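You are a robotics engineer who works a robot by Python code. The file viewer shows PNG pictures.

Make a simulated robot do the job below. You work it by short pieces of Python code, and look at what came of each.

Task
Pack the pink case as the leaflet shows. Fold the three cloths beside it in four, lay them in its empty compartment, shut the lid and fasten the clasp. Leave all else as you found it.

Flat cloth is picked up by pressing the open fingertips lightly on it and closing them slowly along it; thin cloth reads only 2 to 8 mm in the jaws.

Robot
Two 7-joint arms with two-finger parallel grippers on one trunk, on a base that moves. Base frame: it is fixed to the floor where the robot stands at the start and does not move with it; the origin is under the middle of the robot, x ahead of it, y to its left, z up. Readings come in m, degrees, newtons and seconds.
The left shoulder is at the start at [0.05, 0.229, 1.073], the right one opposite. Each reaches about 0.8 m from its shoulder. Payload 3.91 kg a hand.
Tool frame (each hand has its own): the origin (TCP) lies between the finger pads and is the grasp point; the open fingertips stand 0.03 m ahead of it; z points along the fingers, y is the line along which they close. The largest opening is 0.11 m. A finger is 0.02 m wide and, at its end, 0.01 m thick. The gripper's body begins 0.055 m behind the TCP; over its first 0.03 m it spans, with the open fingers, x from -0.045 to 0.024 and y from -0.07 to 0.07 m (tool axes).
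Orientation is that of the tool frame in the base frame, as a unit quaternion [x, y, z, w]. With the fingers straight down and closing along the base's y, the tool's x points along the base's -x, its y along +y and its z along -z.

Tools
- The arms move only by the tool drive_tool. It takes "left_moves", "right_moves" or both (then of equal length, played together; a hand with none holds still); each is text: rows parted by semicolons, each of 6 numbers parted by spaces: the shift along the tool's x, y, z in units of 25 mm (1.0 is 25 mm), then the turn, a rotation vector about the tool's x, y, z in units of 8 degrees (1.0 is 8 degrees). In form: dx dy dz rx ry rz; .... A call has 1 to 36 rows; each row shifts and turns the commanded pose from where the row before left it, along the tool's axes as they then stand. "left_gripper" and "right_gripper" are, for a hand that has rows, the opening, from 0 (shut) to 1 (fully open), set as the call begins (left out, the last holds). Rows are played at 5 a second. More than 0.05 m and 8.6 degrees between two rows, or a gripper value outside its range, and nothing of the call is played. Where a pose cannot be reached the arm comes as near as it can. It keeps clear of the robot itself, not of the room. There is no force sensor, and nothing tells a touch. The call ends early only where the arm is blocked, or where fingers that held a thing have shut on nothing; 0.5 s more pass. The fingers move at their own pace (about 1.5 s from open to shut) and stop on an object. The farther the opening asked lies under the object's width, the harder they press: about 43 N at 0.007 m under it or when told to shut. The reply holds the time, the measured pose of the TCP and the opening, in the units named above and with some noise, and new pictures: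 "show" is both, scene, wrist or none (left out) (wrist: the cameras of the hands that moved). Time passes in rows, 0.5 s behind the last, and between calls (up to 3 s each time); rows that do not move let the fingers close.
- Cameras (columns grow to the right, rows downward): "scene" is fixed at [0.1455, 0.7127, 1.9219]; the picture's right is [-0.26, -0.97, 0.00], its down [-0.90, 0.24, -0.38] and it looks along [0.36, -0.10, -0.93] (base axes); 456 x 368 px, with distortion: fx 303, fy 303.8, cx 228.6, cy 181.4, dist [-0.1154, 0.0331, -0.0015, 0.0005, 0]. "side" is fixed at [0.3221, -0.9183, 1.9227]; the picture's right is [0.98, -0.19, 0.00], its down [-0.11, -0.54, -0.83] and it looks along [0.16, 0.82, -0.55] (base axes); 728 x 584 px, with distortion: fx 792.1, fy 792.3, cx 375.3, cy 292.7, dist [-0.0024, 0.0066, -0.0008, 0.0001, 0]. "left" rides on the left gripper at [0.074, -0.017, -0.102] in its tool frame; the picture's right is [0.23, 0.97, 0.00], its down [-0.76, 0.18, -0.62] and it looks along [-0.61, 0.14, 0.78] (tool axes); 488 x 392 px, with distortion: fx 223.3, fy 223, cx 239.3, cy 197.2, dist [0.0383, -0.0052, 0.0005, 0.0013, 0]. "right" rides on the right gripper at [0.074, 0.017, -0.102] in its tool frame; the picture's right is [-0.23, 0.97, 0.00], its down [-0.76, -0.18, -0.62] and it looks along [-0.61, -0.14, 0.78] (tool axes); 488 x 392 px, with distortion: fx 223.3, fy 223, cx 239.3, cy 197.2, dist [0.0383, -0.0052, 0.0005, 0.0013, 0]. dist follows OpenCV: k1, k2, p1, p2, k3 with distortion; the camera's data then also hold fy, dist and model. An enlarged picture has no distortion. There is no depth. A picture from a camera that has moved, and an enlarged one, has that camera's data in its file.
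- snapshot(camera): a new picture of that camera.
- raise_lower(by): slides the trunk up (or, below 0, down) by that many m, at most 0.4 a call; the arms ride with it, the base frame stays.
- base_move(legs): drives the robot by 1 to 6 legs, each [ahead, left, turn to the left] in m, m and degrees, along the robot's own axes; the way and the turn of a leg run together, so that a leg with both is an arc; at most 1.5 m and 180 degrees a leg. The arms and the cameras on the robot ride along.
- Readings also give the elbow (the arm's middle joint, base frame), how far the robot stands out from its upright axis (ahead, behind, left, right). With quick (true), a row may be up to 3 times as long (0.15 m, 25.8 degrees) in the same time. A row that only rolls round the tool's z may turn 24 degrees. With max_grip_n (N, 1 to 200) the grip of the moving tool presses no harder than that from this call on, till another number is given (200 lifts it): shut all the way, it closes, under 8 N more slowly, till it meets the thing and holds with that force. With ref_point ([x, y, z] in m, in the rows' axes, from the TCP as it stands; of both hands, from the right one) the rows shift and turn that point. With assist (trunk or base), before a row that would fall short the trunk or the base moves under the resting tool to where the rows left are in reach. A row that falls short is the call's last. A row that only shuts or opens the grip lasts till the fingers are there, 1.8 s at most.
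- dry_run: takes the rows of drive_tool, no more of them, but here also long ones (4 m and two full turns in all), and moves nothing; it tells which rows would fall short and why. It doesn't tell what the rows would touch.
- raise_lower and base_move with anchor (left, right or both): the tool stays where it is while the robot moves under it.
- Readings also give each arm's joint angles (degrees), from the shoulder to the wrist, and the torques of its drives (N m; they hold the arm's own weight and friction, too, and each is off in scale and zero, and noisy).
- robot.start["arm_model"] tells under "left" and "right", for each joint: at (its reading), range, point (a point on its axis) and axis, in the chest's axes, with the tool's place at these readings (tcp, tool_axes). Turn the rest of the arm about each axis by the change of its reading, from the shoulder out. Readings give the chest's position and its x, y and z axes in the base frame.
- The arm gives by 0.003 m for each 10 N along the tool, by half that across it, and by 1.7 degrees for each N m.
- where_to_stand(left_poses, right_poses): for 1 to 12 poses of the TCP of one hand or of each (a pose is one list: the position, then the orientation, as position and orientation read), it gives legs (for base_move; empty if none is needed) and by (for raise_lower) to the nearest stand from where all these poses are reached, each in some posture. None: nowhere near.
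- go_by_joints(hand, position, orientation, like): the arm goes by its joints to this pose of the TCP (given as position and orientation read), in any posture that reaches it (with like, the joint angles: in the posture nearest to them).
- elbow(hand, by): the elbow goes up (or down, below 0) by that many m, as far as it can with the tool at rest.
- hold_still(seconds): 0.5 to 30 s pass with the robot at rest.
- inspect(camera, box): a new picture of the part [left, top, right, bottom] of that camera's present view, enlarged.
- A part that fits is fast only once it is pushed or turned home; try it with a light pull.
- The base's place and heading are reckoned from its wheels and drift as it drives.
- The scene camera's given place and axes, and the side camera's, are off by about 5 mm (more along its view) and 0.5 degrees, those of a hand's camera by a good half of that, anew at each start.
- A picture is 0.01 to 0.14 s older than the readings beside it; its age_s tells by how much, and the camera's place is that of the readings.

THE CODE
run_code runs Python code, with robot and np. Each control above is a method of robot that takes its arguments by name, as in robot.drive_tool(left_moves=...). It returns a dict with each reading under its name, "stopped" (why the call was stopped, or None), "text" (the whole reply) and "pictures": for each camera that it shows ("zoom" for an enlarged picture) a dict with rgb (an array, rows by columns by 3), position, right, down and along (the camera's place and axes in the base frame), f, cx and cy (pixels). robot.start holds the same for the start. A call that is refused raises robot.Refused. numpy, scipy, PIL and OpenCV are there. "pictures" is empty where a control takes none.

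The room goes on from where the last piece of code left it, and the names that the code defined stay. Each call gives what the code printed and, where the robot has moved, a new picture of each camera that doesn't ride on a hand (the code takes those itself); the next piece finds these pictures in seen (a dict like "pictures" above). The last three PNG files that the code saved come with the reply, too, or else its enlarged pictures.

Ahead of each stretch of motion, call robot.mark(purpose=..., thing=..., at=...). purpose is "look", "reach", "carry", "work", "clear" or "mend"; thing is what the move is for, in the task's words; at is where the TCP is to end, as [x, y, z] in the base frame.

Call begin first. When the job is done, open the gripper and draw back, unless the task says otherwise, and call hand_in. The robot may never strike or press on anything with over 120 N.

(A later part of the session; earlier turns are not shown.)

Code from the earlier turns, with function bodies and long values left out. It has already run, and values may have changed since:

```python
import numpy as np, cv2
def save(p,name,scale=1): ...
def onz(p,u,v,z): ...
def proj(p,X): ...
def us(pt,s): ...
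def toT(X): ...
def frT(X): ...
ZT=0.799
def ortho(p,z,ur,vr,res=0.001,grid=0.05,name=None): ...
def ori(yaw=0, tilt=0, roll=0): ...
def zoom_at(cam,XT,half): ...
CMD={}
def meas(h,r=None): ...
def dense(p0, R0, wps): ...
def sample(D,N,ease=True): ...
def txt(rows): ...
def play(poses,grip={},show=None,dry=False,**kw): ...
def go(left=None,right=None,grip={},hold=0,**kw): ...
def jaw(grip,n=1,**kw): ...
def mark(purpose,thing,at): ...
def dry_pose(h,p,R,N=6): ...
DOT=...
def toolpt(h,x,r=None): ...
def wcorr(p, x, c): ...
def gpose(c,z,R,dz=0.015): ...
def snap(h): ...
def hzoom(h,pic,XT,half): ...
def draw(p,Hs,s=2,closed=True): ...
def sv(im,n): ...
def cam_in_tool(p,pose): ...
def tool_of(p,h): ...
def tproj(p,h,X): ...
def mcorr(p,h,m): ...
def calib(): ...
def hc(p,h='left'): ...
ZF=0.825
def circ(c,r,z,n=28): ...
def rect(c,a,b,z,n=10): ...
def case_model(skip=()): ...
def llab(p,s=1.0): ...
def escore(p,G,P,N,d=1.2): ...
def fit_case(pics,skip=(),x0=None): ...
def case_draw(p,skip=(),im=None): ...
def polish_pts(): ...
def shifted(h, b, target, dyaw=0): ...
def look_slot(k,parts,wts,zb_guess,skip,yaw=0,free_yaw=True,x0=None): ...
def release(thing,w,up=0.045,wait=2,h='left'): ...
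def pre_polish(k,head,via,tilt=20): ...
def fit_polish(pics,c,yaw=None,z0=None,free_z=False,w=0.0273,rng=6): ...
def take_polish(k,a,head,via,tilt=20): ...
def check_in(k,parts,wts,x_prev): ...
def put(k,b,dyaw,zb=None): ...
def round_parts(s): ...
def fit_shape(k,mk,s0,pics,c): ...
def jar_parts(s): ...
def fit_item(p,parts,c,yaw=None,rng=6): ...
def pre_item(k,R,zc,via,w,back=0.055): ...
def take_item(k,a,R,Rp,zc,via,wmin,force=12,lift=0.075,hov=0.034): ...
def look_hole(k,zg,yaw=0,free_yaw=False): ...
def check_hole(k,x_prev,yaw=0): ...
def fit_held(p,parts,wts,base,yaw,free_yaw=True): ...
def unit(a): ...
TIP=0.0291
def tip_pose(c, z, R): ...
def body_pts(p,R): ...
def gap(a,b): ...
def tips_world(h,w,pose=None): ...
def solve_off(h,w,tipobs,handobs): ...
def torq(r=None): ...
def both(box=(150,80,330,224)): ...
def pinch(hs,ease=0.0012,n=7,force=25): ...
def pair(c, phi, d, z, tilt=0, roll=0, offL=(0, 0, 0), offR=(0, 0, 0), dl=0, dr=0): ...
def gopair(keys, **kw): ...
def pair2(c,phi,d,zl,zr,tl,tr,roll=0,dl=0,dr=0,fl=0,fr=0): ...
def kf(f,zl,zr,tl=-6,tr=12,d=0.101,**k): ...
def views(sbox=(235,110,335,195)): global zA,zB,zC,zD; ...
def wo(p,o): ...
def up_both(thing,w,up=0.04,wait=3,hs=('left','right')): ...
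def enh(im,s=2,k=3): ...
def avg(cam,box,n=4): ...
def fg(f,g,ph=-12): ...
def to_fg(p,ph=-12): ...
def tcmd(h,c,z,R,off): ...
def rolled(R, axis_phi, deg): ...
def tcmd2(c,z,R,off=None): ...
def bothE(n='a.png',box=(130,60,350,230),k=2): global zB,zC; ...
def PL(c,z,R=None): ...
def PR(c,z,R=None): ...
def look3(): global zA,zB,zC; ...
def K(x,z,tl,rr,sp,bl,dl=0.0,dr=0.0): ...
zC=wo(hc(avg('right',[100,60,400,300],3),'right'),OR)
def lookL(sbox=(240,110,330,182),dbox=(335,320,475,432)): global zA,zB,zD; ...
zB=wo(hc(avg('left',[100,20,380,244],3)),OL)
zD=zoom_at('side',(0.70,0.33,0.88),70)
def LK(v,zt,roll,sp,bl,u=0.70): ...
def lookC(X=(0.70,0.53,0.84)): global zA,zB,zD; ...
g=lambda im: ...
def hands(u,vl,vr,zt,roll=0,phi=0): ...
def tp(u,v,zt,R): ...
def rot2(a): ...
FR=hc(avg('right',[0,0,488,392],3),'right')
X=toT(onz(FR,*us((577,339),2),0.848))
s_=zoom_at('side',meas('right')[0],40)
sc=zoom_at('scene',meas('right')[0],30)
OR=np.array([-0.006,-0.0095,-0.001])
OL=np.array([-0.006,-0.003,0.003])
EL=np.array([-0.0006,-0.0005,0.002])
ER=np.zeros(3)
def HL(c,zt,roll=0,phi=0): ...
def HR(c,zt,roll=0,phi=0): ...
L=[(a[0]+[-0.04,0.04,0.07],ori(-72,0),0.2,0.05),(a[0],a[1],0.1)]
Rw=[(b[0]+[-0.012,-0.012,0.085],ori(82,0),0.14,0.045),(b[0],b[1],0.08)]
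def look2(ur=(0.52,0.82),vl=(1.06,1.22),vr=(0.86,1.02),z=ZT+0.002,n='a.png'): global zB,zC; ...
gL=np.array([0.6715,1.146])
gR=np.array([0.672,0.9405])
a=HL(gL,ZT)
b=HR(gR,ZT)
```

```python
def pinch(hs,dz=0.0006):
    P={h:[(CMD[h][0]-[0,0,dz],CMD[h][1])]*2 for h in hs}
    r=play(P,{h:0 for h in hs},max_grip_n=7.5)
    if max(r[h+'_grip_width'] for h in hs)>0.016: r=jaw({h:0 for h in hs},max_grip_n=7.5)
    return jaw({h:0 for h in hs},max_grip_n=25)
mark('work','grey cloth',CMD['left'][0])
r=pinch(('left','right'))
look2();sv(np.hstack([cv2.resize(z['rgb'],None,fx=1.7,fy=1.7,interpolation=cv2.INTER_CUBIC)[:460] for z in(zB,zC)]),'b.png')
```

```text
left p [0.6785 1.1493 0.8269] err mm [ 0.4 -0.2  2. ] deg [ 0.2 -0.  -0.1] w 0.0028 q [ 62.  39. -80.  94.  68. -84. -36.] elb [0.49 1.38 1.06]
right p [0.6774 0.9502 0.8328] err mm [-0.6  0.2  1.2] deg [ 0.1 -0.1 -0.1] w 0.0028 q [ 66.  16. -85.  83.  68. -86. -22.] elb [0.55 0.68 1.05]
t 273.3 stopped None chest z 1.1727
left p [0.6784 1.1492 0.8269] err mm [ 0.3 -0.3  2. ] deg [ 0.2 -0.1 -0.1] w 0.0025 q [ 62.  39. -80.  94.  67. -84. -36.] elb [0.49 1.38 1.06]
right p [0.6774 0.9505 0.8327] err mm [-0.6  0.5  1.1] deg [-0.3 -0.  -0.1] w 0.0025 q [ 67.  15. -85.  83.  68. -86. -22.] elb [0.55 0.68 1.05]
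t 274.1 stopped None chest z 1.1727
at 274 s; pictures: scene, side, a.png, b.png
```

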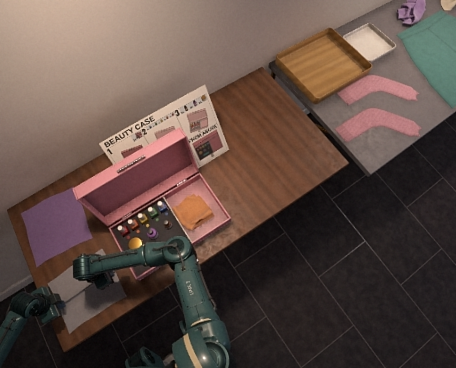

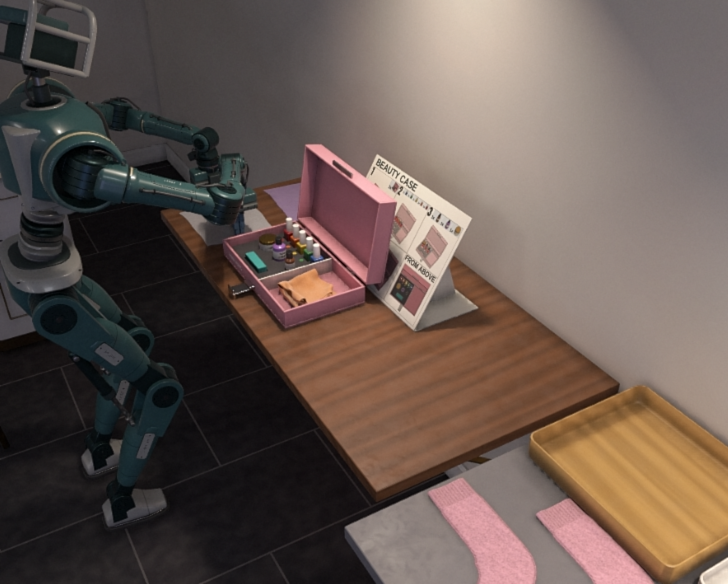

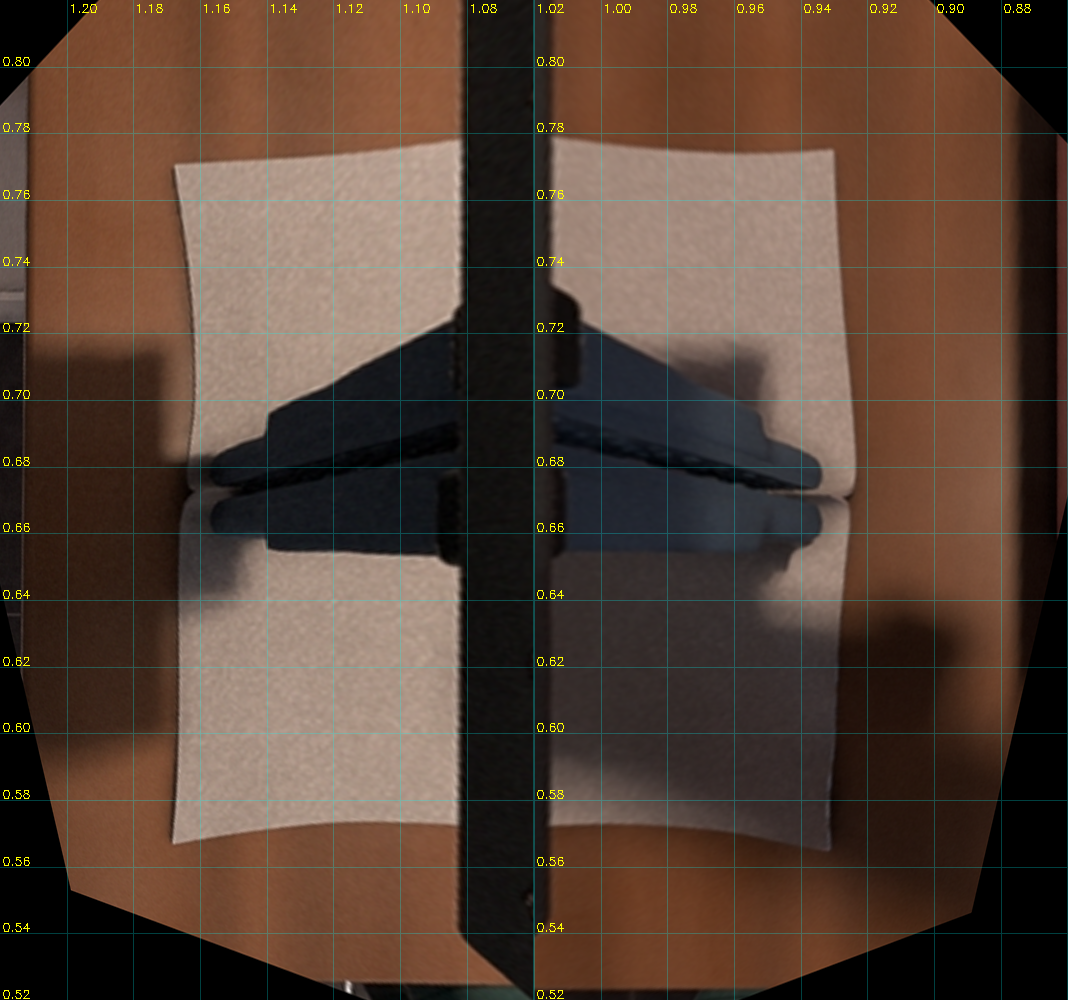

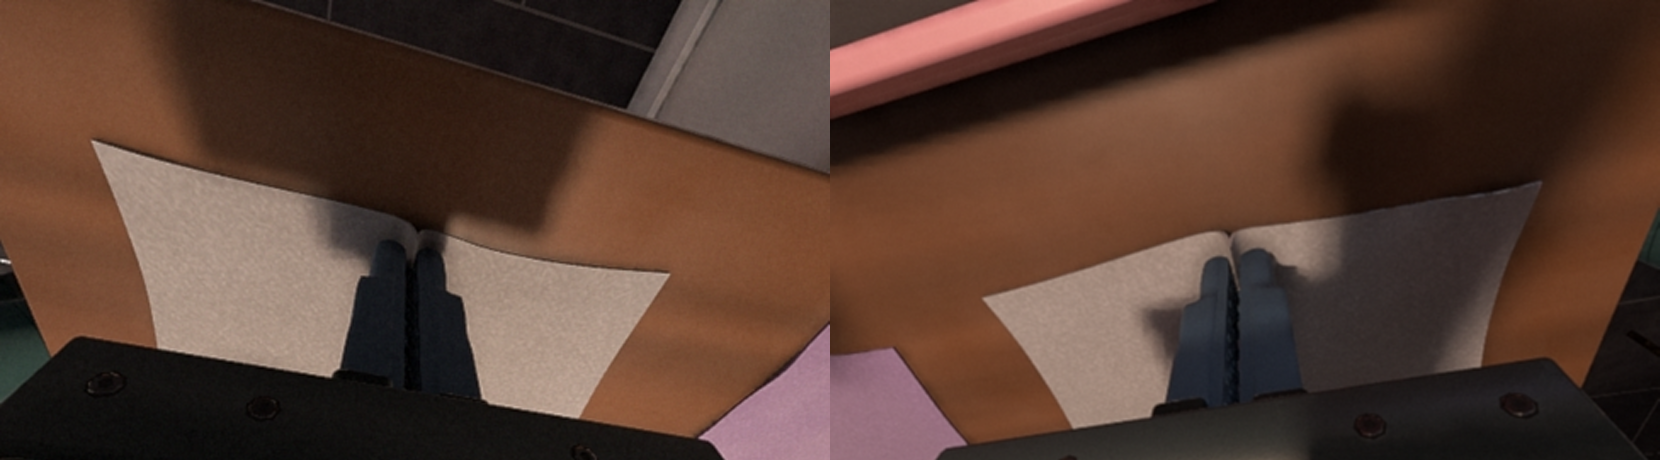

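```python
EL=np.array([0.0003,0,0.0005])
def KP(u,h,roll,sp,bl,du=0): return (HL((u+du,gL[1]),ZT+h,roll),HR((u,gR[1]),ZT+h,roll),sp,bl)
keys=[KP(0.68,0.06,0,0.09,0.03),KP(0.715,0.115,6,0.1,0.02),KP(0.752,0.115,15,0.08,0)]
r=gopair(keys,dry=True)
mark('work','grey cloth',keys[-1][0][0]);r=gopair(keys)
def lookG():
    global zB,zC
    zB=wo(hc(avg('left',[0,0,488,392],3)),OL);zC=wo(hc(avg('right',[0,0,488,392],3),'right'),OR)
    sv(np.hstack([cv2.resize(np.clip((z['rgb']/255.)**0.7*255,0,255).astype('u1'),None,fx=1.7,fy=1.7,interpolation=cv2.INTER_CUBIC)[:460] for z in(zB,zC)]),'a.png')
    save(zoom_at('side',(0.69,1.04,0.86),55),'b.png',1.3);save(zoom_at('scene',(0.69,1.04,0.84),60),'c.png',2)
lookG()
```

```text
10 every row is in reach
left p [0.7502 1.1493 0.9393] err mm [0.1 0.3 0.7] deg [ 0.   0.  -0.2] w 0.0023 q [ 72.  39. -75.  96.  65. -86. -36.] elb [0.51 1.38 1.1 ]
right p [0.7509 0.9505 0.9433] err mm [0.4 0.5 0.2] deg [-0.1 -0.2 -0.1] w 0.0025 q [ 77.  15. -81.  84.  63. -88. -23.] elb [0.57 0.68 1.11]
t 276.5 stopped None chest z 1.1724
at 278 s; pictures: scene, side, a.png, b.png, c.png
```

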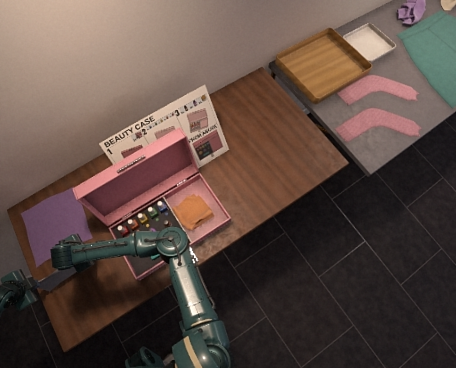

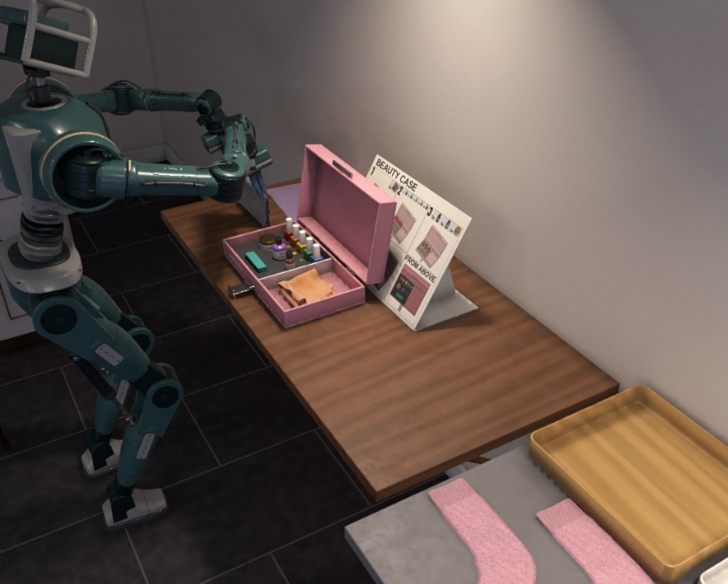

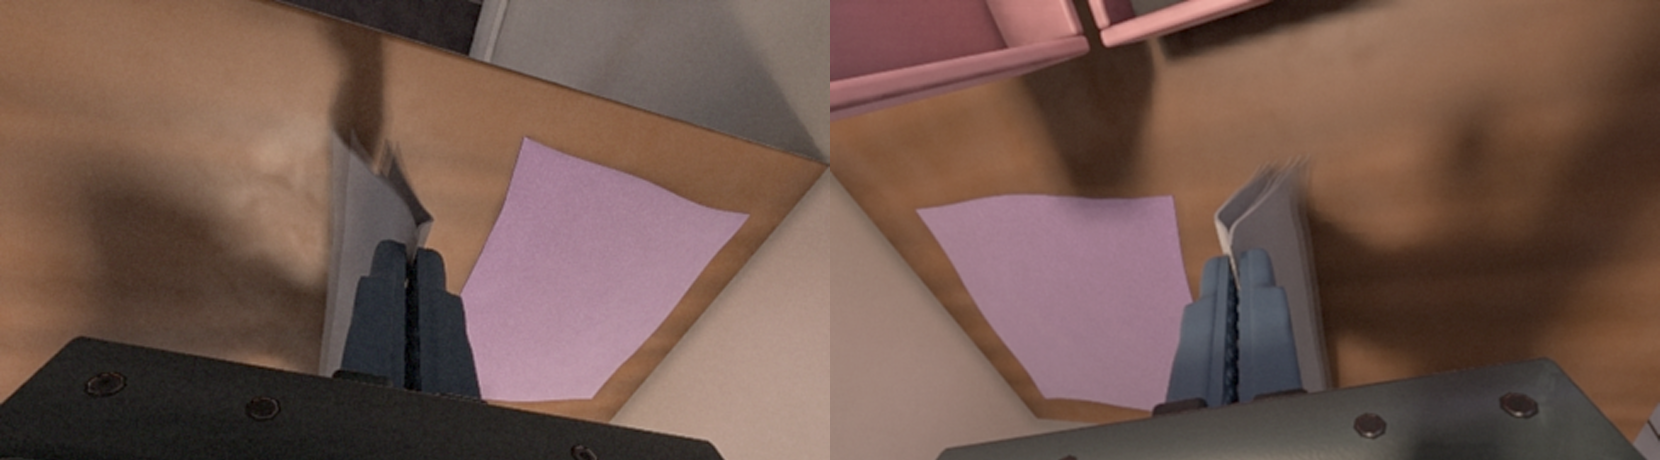

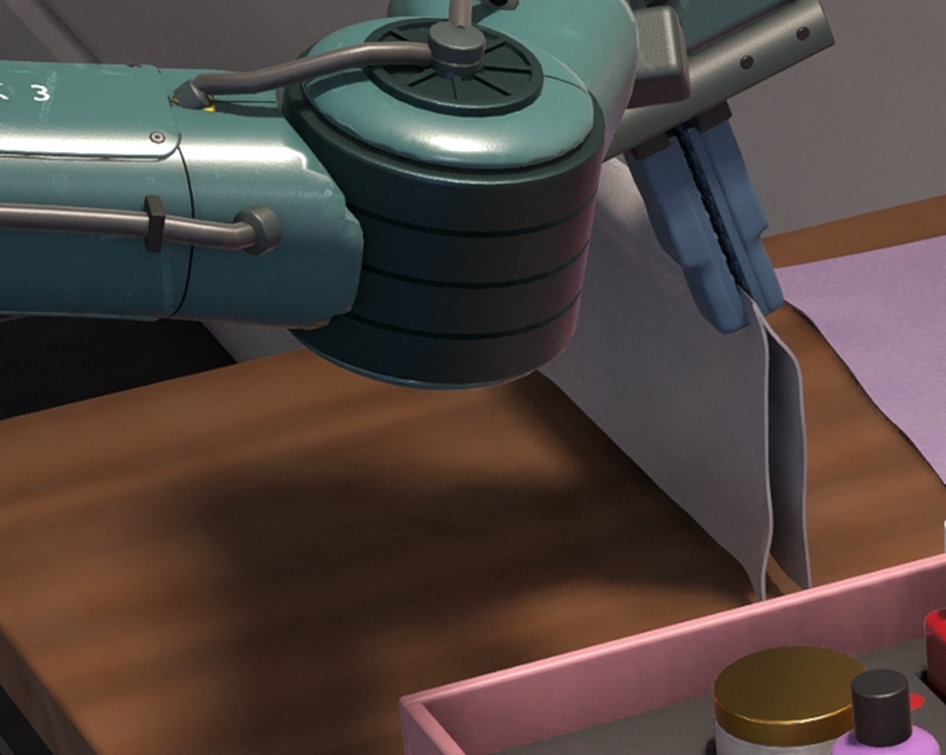

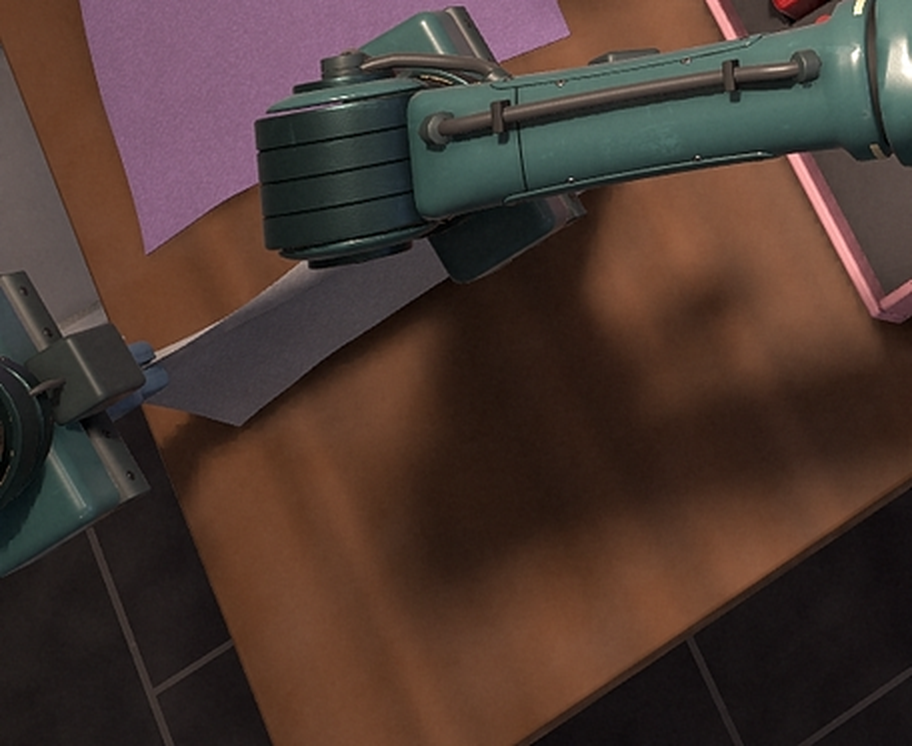

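```python
keys=[KP(0.715,0.097,23,0.08,0.02),KP(0.66,0.055,32,0.08,0.02),KP(0.62,0.02,36,0.06,0.008),KP(0.606,0.014,36,0.04,0)]
r=gopair(keys,dry=True)
if 'every row' in r['text']:
    mark('work','grey cloth',keys[-1][0][0]);r=gopair(keys);lookG()
```

```text
16 every row is in reach
left p [0.5949 1.1501 0.8331] err mm [0.3 1.1 0.1] deg [-0.1  0.1 -0.2] w 0.0025 q [ 48.  54. -89. 131.  14. -77.  -4.] elb [0.42 1.44 1.04]
right p [0.5944 0.9502 0.8372] err mm [-0.5  0.2 -0.3] deg [ 0.1  0.1 -0.2] w 0.0025 q [  62.   20. -101.  118.   22.  -93.   13.] elb [0.53 0.66 1.03]
t 282.2 stopped None chest z 1.1726
at 282 s; pictures: scene, side, a.png, b.png, c.png
```

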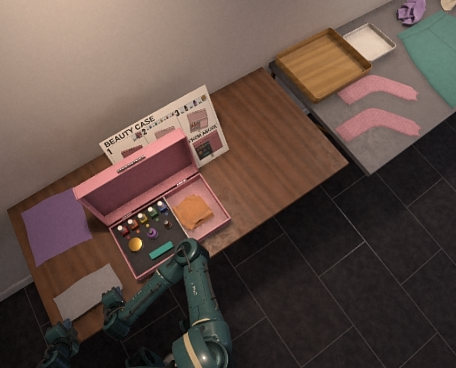

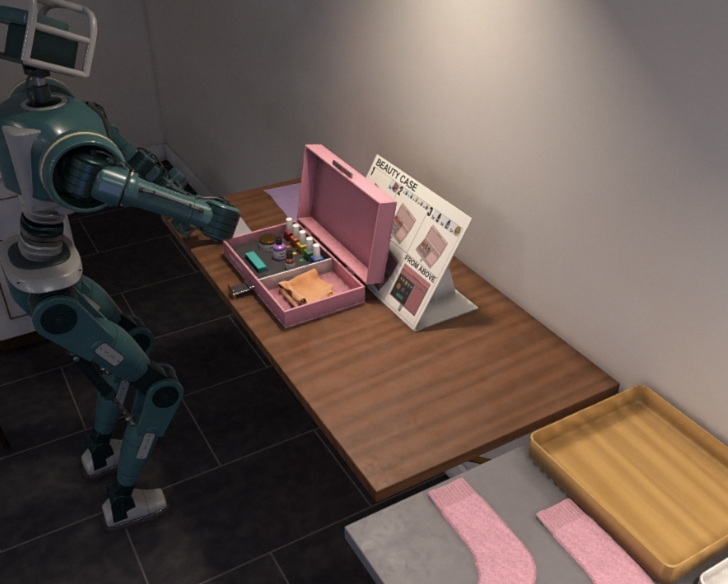

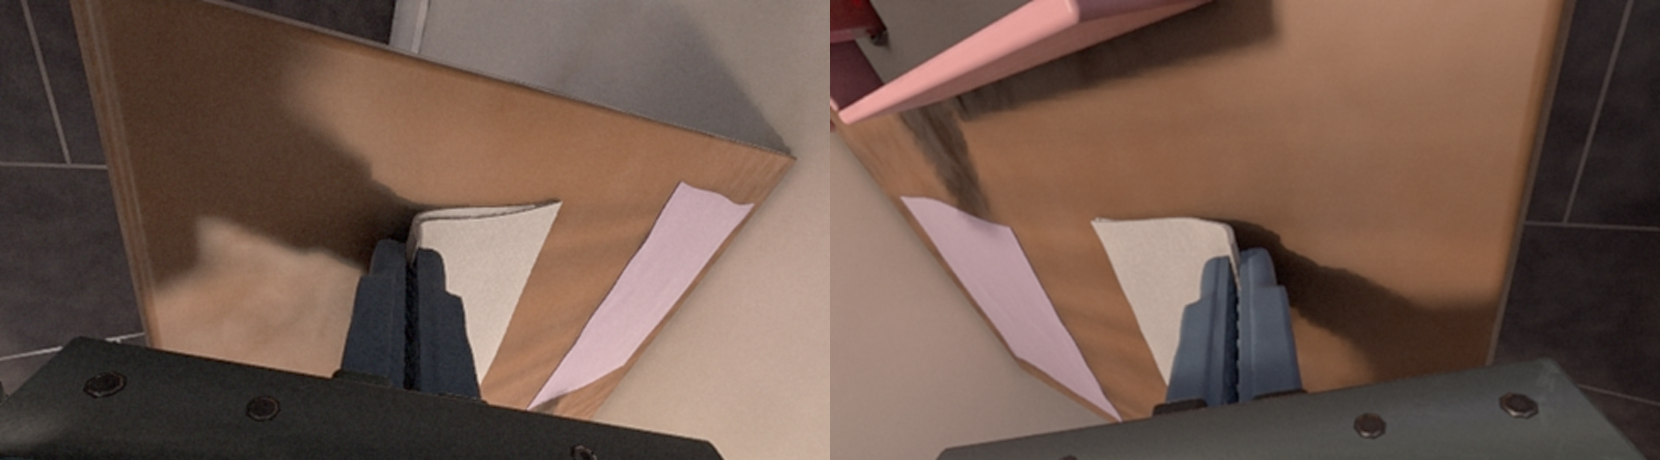

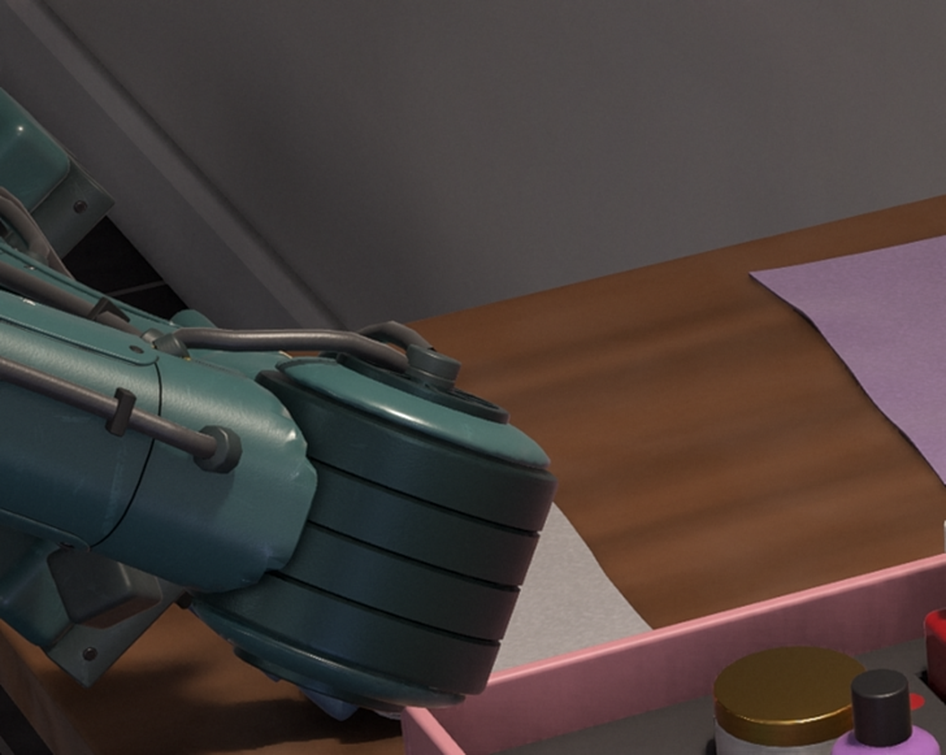

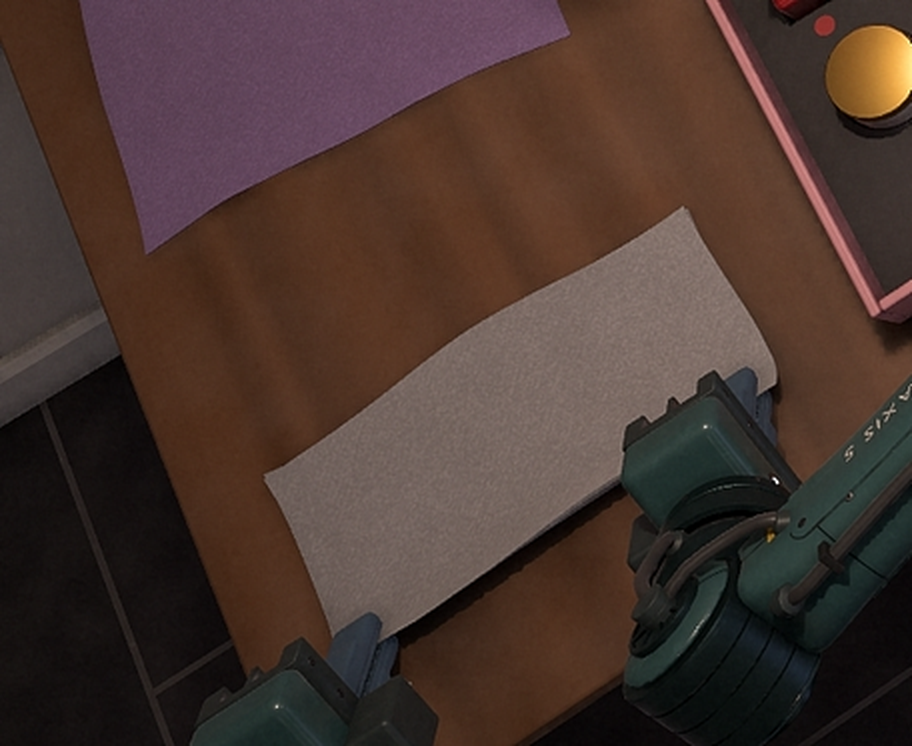

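```python
def off_fold(thing):
    P={}
    for h in('left','right'):
        p,R=CMD[h];P[h]=[(p+[0,0,0.002],R),(p+[0,0,0.003],R)]+[(p+[0,0,0.003]-d*R[:,2]+[-0.3*d,0,0],R) for d in(0.008,0.02,0.032)]
    mark('clear',thing,P['left'][-1][0]);play(P,dry=True);return play(P,{'left':0.016,'right':0.016})
r=off_fold('grey cloth')
zA=zoom_at('scene',(0.66,1.04,0.80),55);sv(ortho(zA,ZT+0.005,(0.54,0.76),(0.89,1.20),0.0004,0.02),'a.png')
```

```text
5 every row is in reach
left p [0.5669 1.1494 0.8619] err mm [ 0.7  0.4 -0. ] deg [-0.1  0.1 -0.2] w 0.0154 q [ 49.  56. -88. 139.  14. -84.  -3.] elb [0.41 1.45 1.05]
right p [0.5671 0.9496 0.8666] err mm [ 0.6 -0.4  0.2] deg [ 0.1  0.1 -0.1] w 0.0154 q [  63.   19. -101.  125.   24. -101.   16.] elb [0.54 0.66 1.03]
t 283.7 stopped None chest z 1.1722
at 284 s; pictures: scene, side, a.png
```

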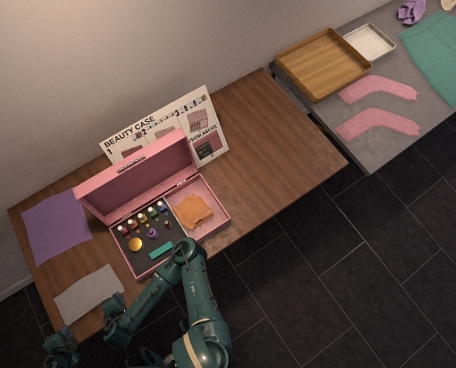

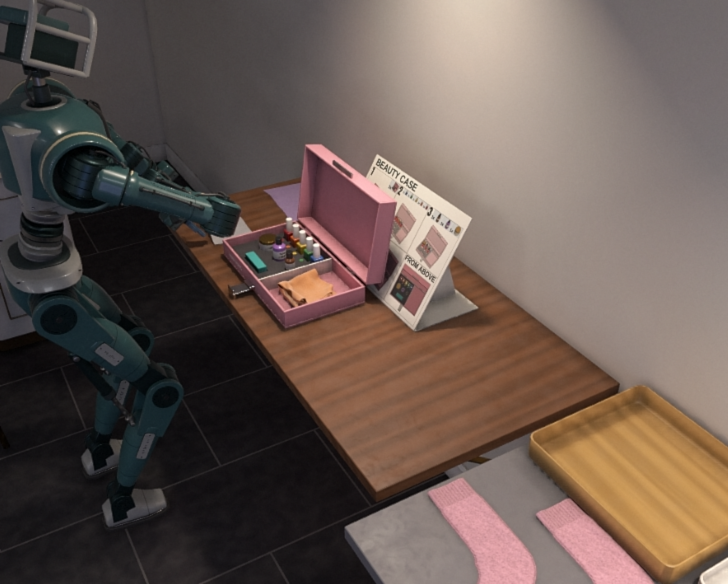

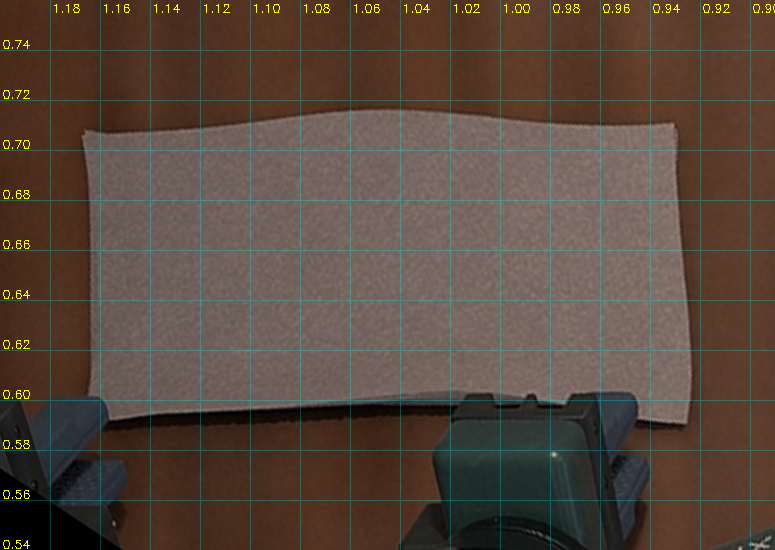

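```python
def TR(c,zt,R): return (np.array([c[0],c[1],zt])-TIP*R[:,2]-OR-ER,R)
def TL(c,zt,R): return (np.array([c[0],c[1],zt])-TIP*R[:,2]-OL-EL,R)
def pathgap(L,Rw):
    D=[dense(*CMD['left'],L),dense(*CMD['right'],Rw)];S=[sample(d,14) for d in D];return np.round([gap(a,b) for a,b in zip(*S)],3)
c2=np.array([0.650,1.0455]);b=TR(c2,ZT+0.03,ori(0,0))
Rw=[(b[0]+[-0.03,-0.045,0.045],ori(35,8),0.15,0.035),(b[0],b[1],0.08)]
L=[(np.array([0.62,1.23,0.905]),rolled(ori(-70,0),0,24),0.12,0.03),(np.array([0.69,1.255,0.92]),ori(-45,10),0.12)]
print(pathgap(L,Rw));r=go(left=L,right=Rw,dry=True)
mark('reach','grey cloth',TR(c2,ZT+0.005,ori(0,0))[0])
r=go(left=L,right=Rw,grip={'right':0.05})
zC=wo(hc(avg('right',[0,0,488,392],3),'right'),OR);sv(ortho(zC,ZT+0.005,(0.56,0.74),(0.89,1.20),0.0003,0.02),'a.png')
```

```text
[0.104 0.096 0.091 0.089 0.089 0.089 0.088 0.086 0.083 0.076 0.07  0.065 0.059 0.057]
15 every row is in reach
left p [0.6901 1.2553 0.9202] err mm [0.1 0.3 0.2] deg [-0.2 -0.4 -0. ] w 0.0154 q [ 64.  60. -69. 103.  78. -81.  -5.] elb [0.42 1.46 1.1 ]
right p [0.6562 1.0546 0.8583] err mm [ 0.2 -0.4 -0.8] deg [-0.1  0.1 -0. ] w 0.0506 q [  53.   -6.  -64.   73.   45. -103.   65.] elb [0.52 0.79 1.  ]
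t 287.2 stopped None chest z 1.1731
at 287 s; pictures: scene, side, a.png
```

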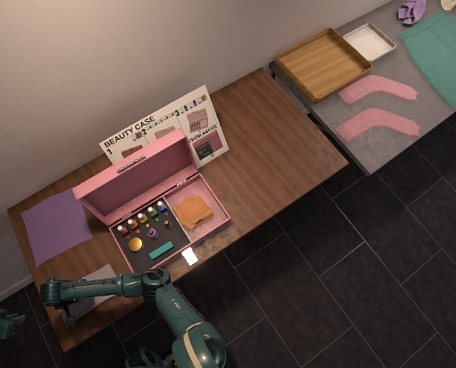

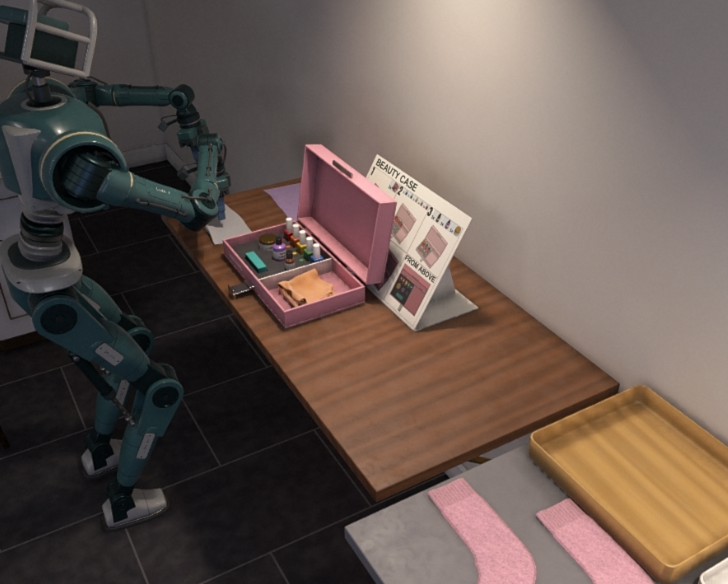

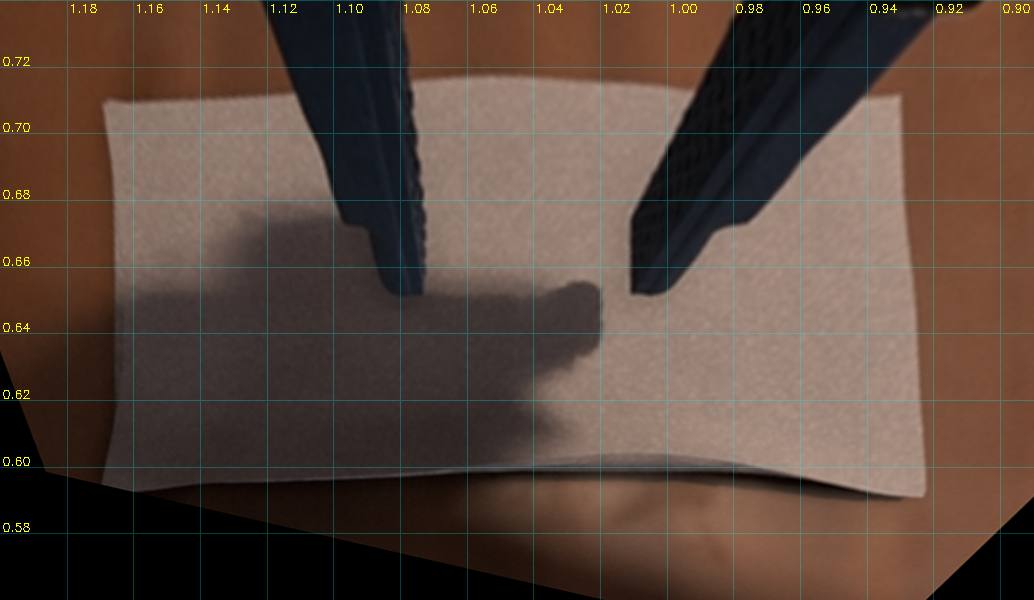

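```python
p,R=CMD['right'];t=np.array([p[0],p[1]+0.001,0.8328])
r=go(right=[(t+[0,0,0.008],R,0.07),(t,R,0.03)])
ez=(meas('right')[0]-t)[2];print(ez)
mark('work','grey cloth',t)
r=pinch(('right',),dz=float(np.clip(0.0018-ez,0.0003,0.002)))
zC=wo(hc(avg('right',[0,0,488,300],3),'right'),OR);sv(enh(zC['rgb'],1.3,2),'a.png')
save(zoom_at('scene',(0.66,1.04,0.80),55),'b.png',2)
```

```text
right p [0.6561 1.0561 0.8339] err mm [0.1 0.1 1.1] deg [ 0.  0. -0.] w 0.0504 q [  51.   -6.  -65.   71.   44. -100.   64.] elb [0.51 0.79 0.99]
t 288.2 stopped None chest z 1.1732
0.0010999999999998789
right p [0.656  1.0567 0.8339] err mm [0.  0.7 1.8] deg [ 0.3 -0.1  0.2] w 0.0041 q [ 51.  -6. -65.  71.  43. -99.  64.] elb [0.51 0.79 0.99]
t 291.9 stopped None chest z 1.1731
right p [0.6559 1.0567 0.8339] err mm [-0.1  0.7  1.8] deg [ 0.1 -0.2  0.2] w 0.0037 q [ 51.  -6. -65.  71.  43. -99.  64.] elb [0.51 0.79 0.99]
t 292.7 stopped None chest z 1.1732
at 293 s; pictures: scene, side, a.png, b.png
```

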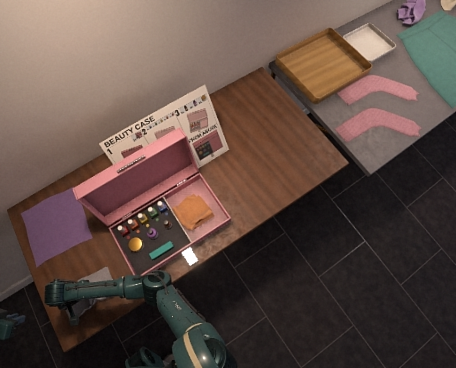

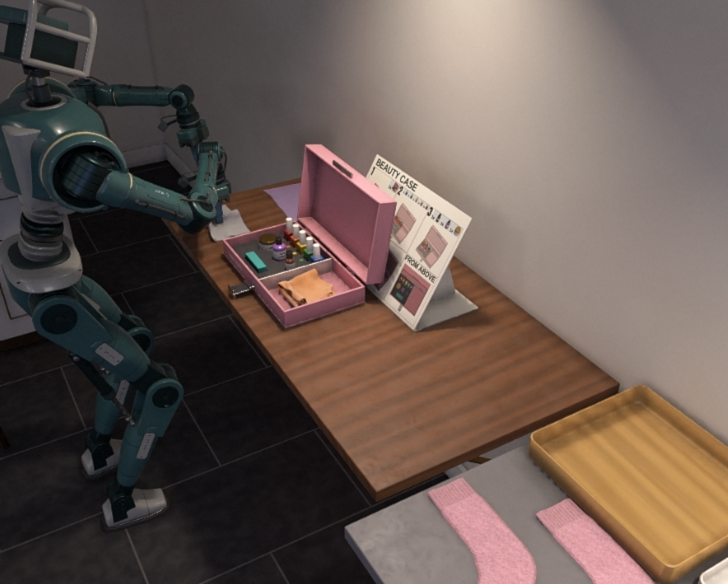

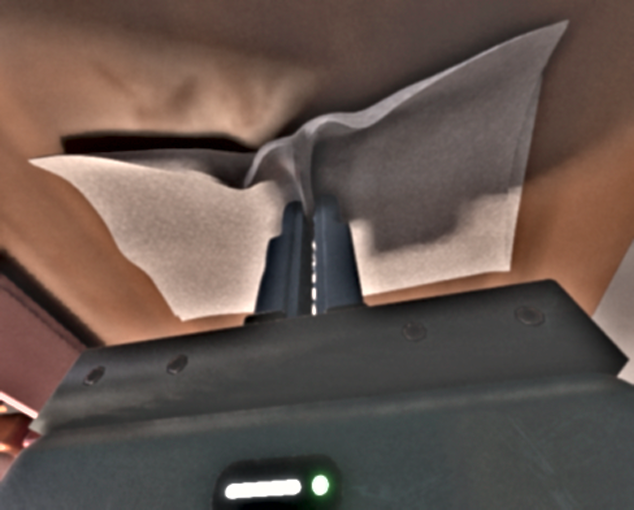

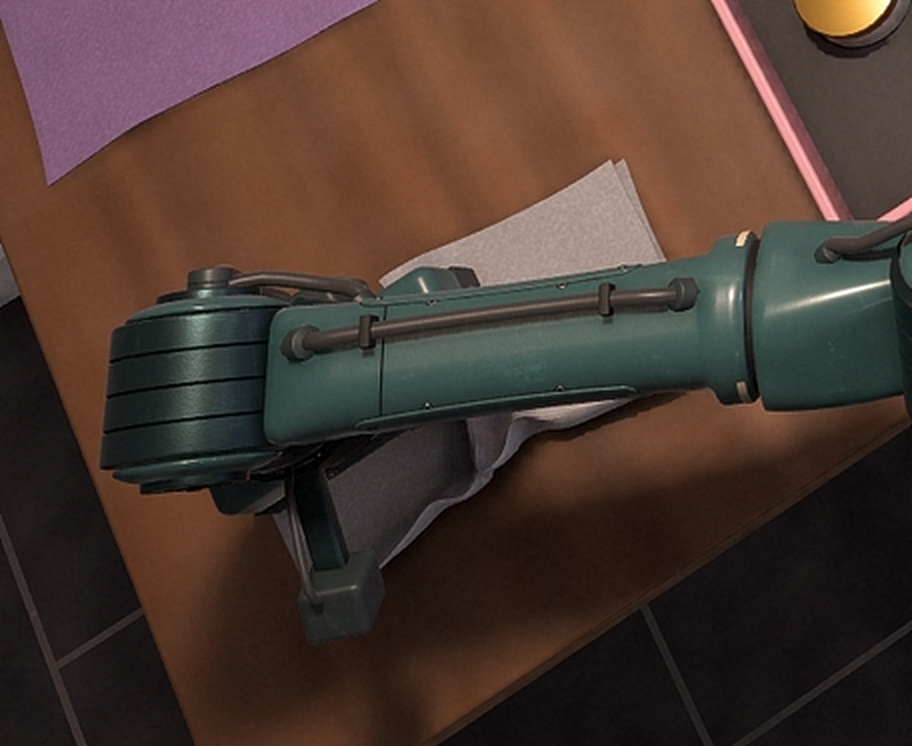

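```python
w=[(*TR((0.652,1.04),0.90,ori(0,4)),0.09,0.03),(*TR((0.66,1.0),0.975,ori(0,12)),0.12)]
r=go(right=w,dry=True)
mark('carry','grey cloth',TR((0.70,0.595),0.85,ori(0,0))[0]);r=go(right=w)
def lookR(X,hs=45,hd=60):
    global zA,zC,zD
    zC=wo(hc(avg('right',[0,0,488,300],2),'right'),OR);sv(enh(zC['rgb'],1.3,2),'a.png')
    zA=zoom_at('scene',X,hs);save(zA,'b.png',2);zD=zoom_at('side',X,hd);save(zD,'c.png',1.4)
lookR((0.66,1.0,0.92),55,55)
```

```text
10 every row is in reach
right p [0.6598 1.0092 1.0045] err mm [-0.2 -0.3  0. ] deg [0.2 0.1 0.1] w 0.0037 q [  78.    8.  -74.   95.   67. -104.   82.] elb [0.57 0.72 1.11]
t 295.2 stopped None chest z 1.1722
at 296 s; pictures: scene, side, a.png, b.png, c.png
```

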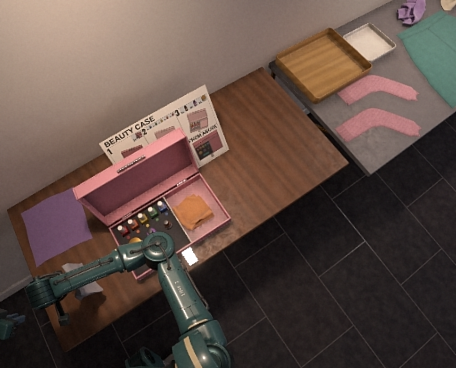

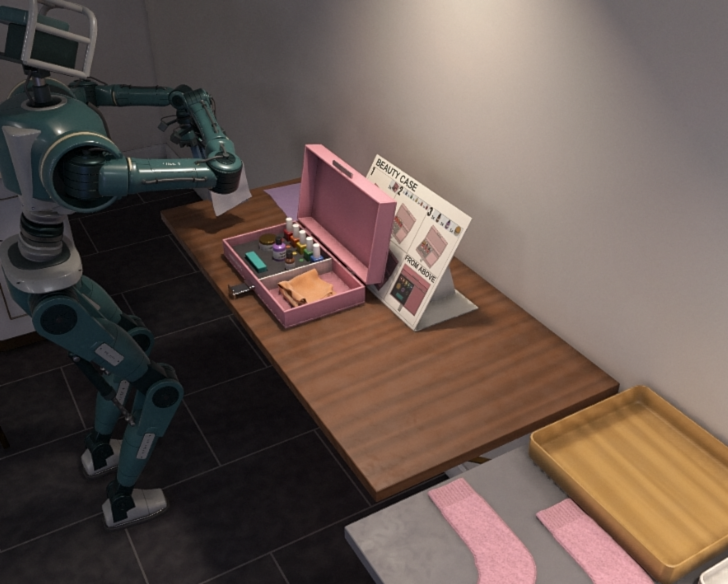

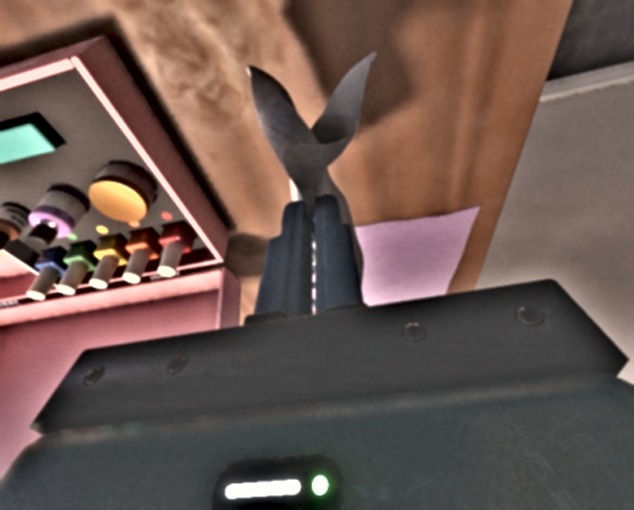

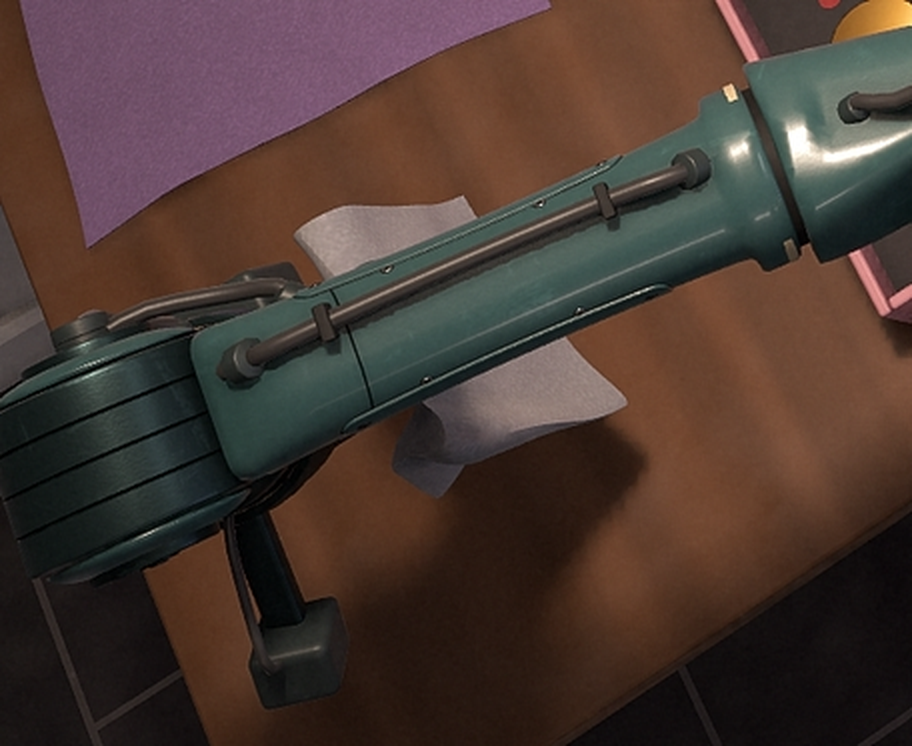

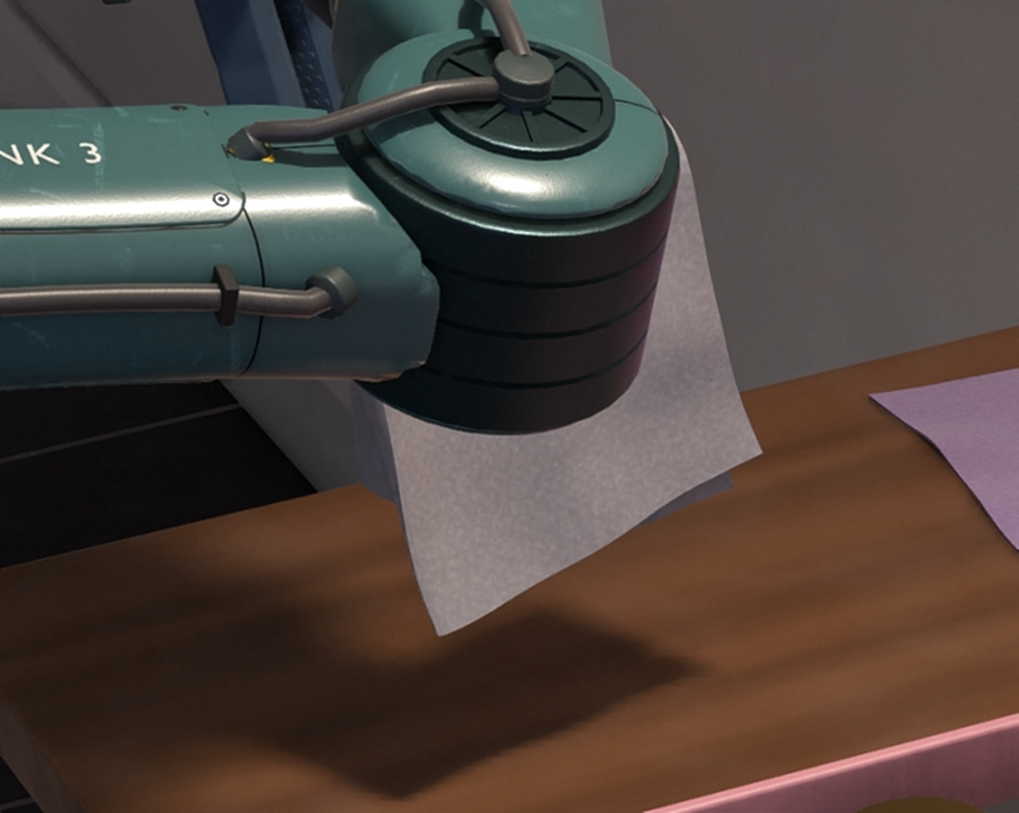

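```python
def RK(v,zt,roll,sp,bl,u=0.70,tilt=0):
    R=rolled(ori(0,tilt),-90,roll);return (*TR((u,v),zt,R),sp,bl)
wR=[RK(0.91,1.022,0,0.2,0.04,0.655,14),RK(0.60,1.015,0,0.22,0.06,0.665,12),RK(0.42,0.985,0,0.18,0.04,0.695,6),RK(0.378,0.925,5,0.11,0.025),RK(0.395,0.89,14,0.08,0.015),RK(0.44,0.869,30,0.08,0.02),RK(0.50,0.868,30,0.07,0.01),RK(0.535,0.868,26,0.06,0)]
cP=np.array([0.866,1.061]);RP=ori(-4,15)
hP=(tip_pose(cP,ZT+0.03,RP)-OL-EL,RP)
wL=[(hP[0]+[-0.05,0.06,0.05],ori(-20,15),0.07,0.04),(hP[0],RP,0.05)]
print(pathgap(wL,wR));r=go(left=wL,right=wR,dry=True)
if 'every row' in r['text']:
    r=go(left=wL,right=wR,grip={'left':0.10});lookR((0.70,0.53,0.84),45,70)
```

```text
[0.157 0.239 0.322 0.407 0.478 0.541 0.582 0.583 0.54  0.476 0.417 0.377 0.35  0.335]
33 every row is in reach
left p [0.8651 1.0651 0.8564] err mm [0.9 0.6 0.5] deg [-0.1  0.1  0. ] w 0.0996 q [ 70.   8. -73.  44.  59. -72.  32.] elb [0.56 1.22 1.07]
right p [0.7064 0.5575 0.8965] err mm [0.4 0.3 1.3] deg [-0.1  0.4  0.1] w 0.0037 q [ 74.  57. -87.  90.  60. -95.  34.] elb [0.45 0.49 1.12]
t 303.3 stopped None chest z 1.1728
at 303 s; pictures: scene, side, a.png, b.png, c.png
```

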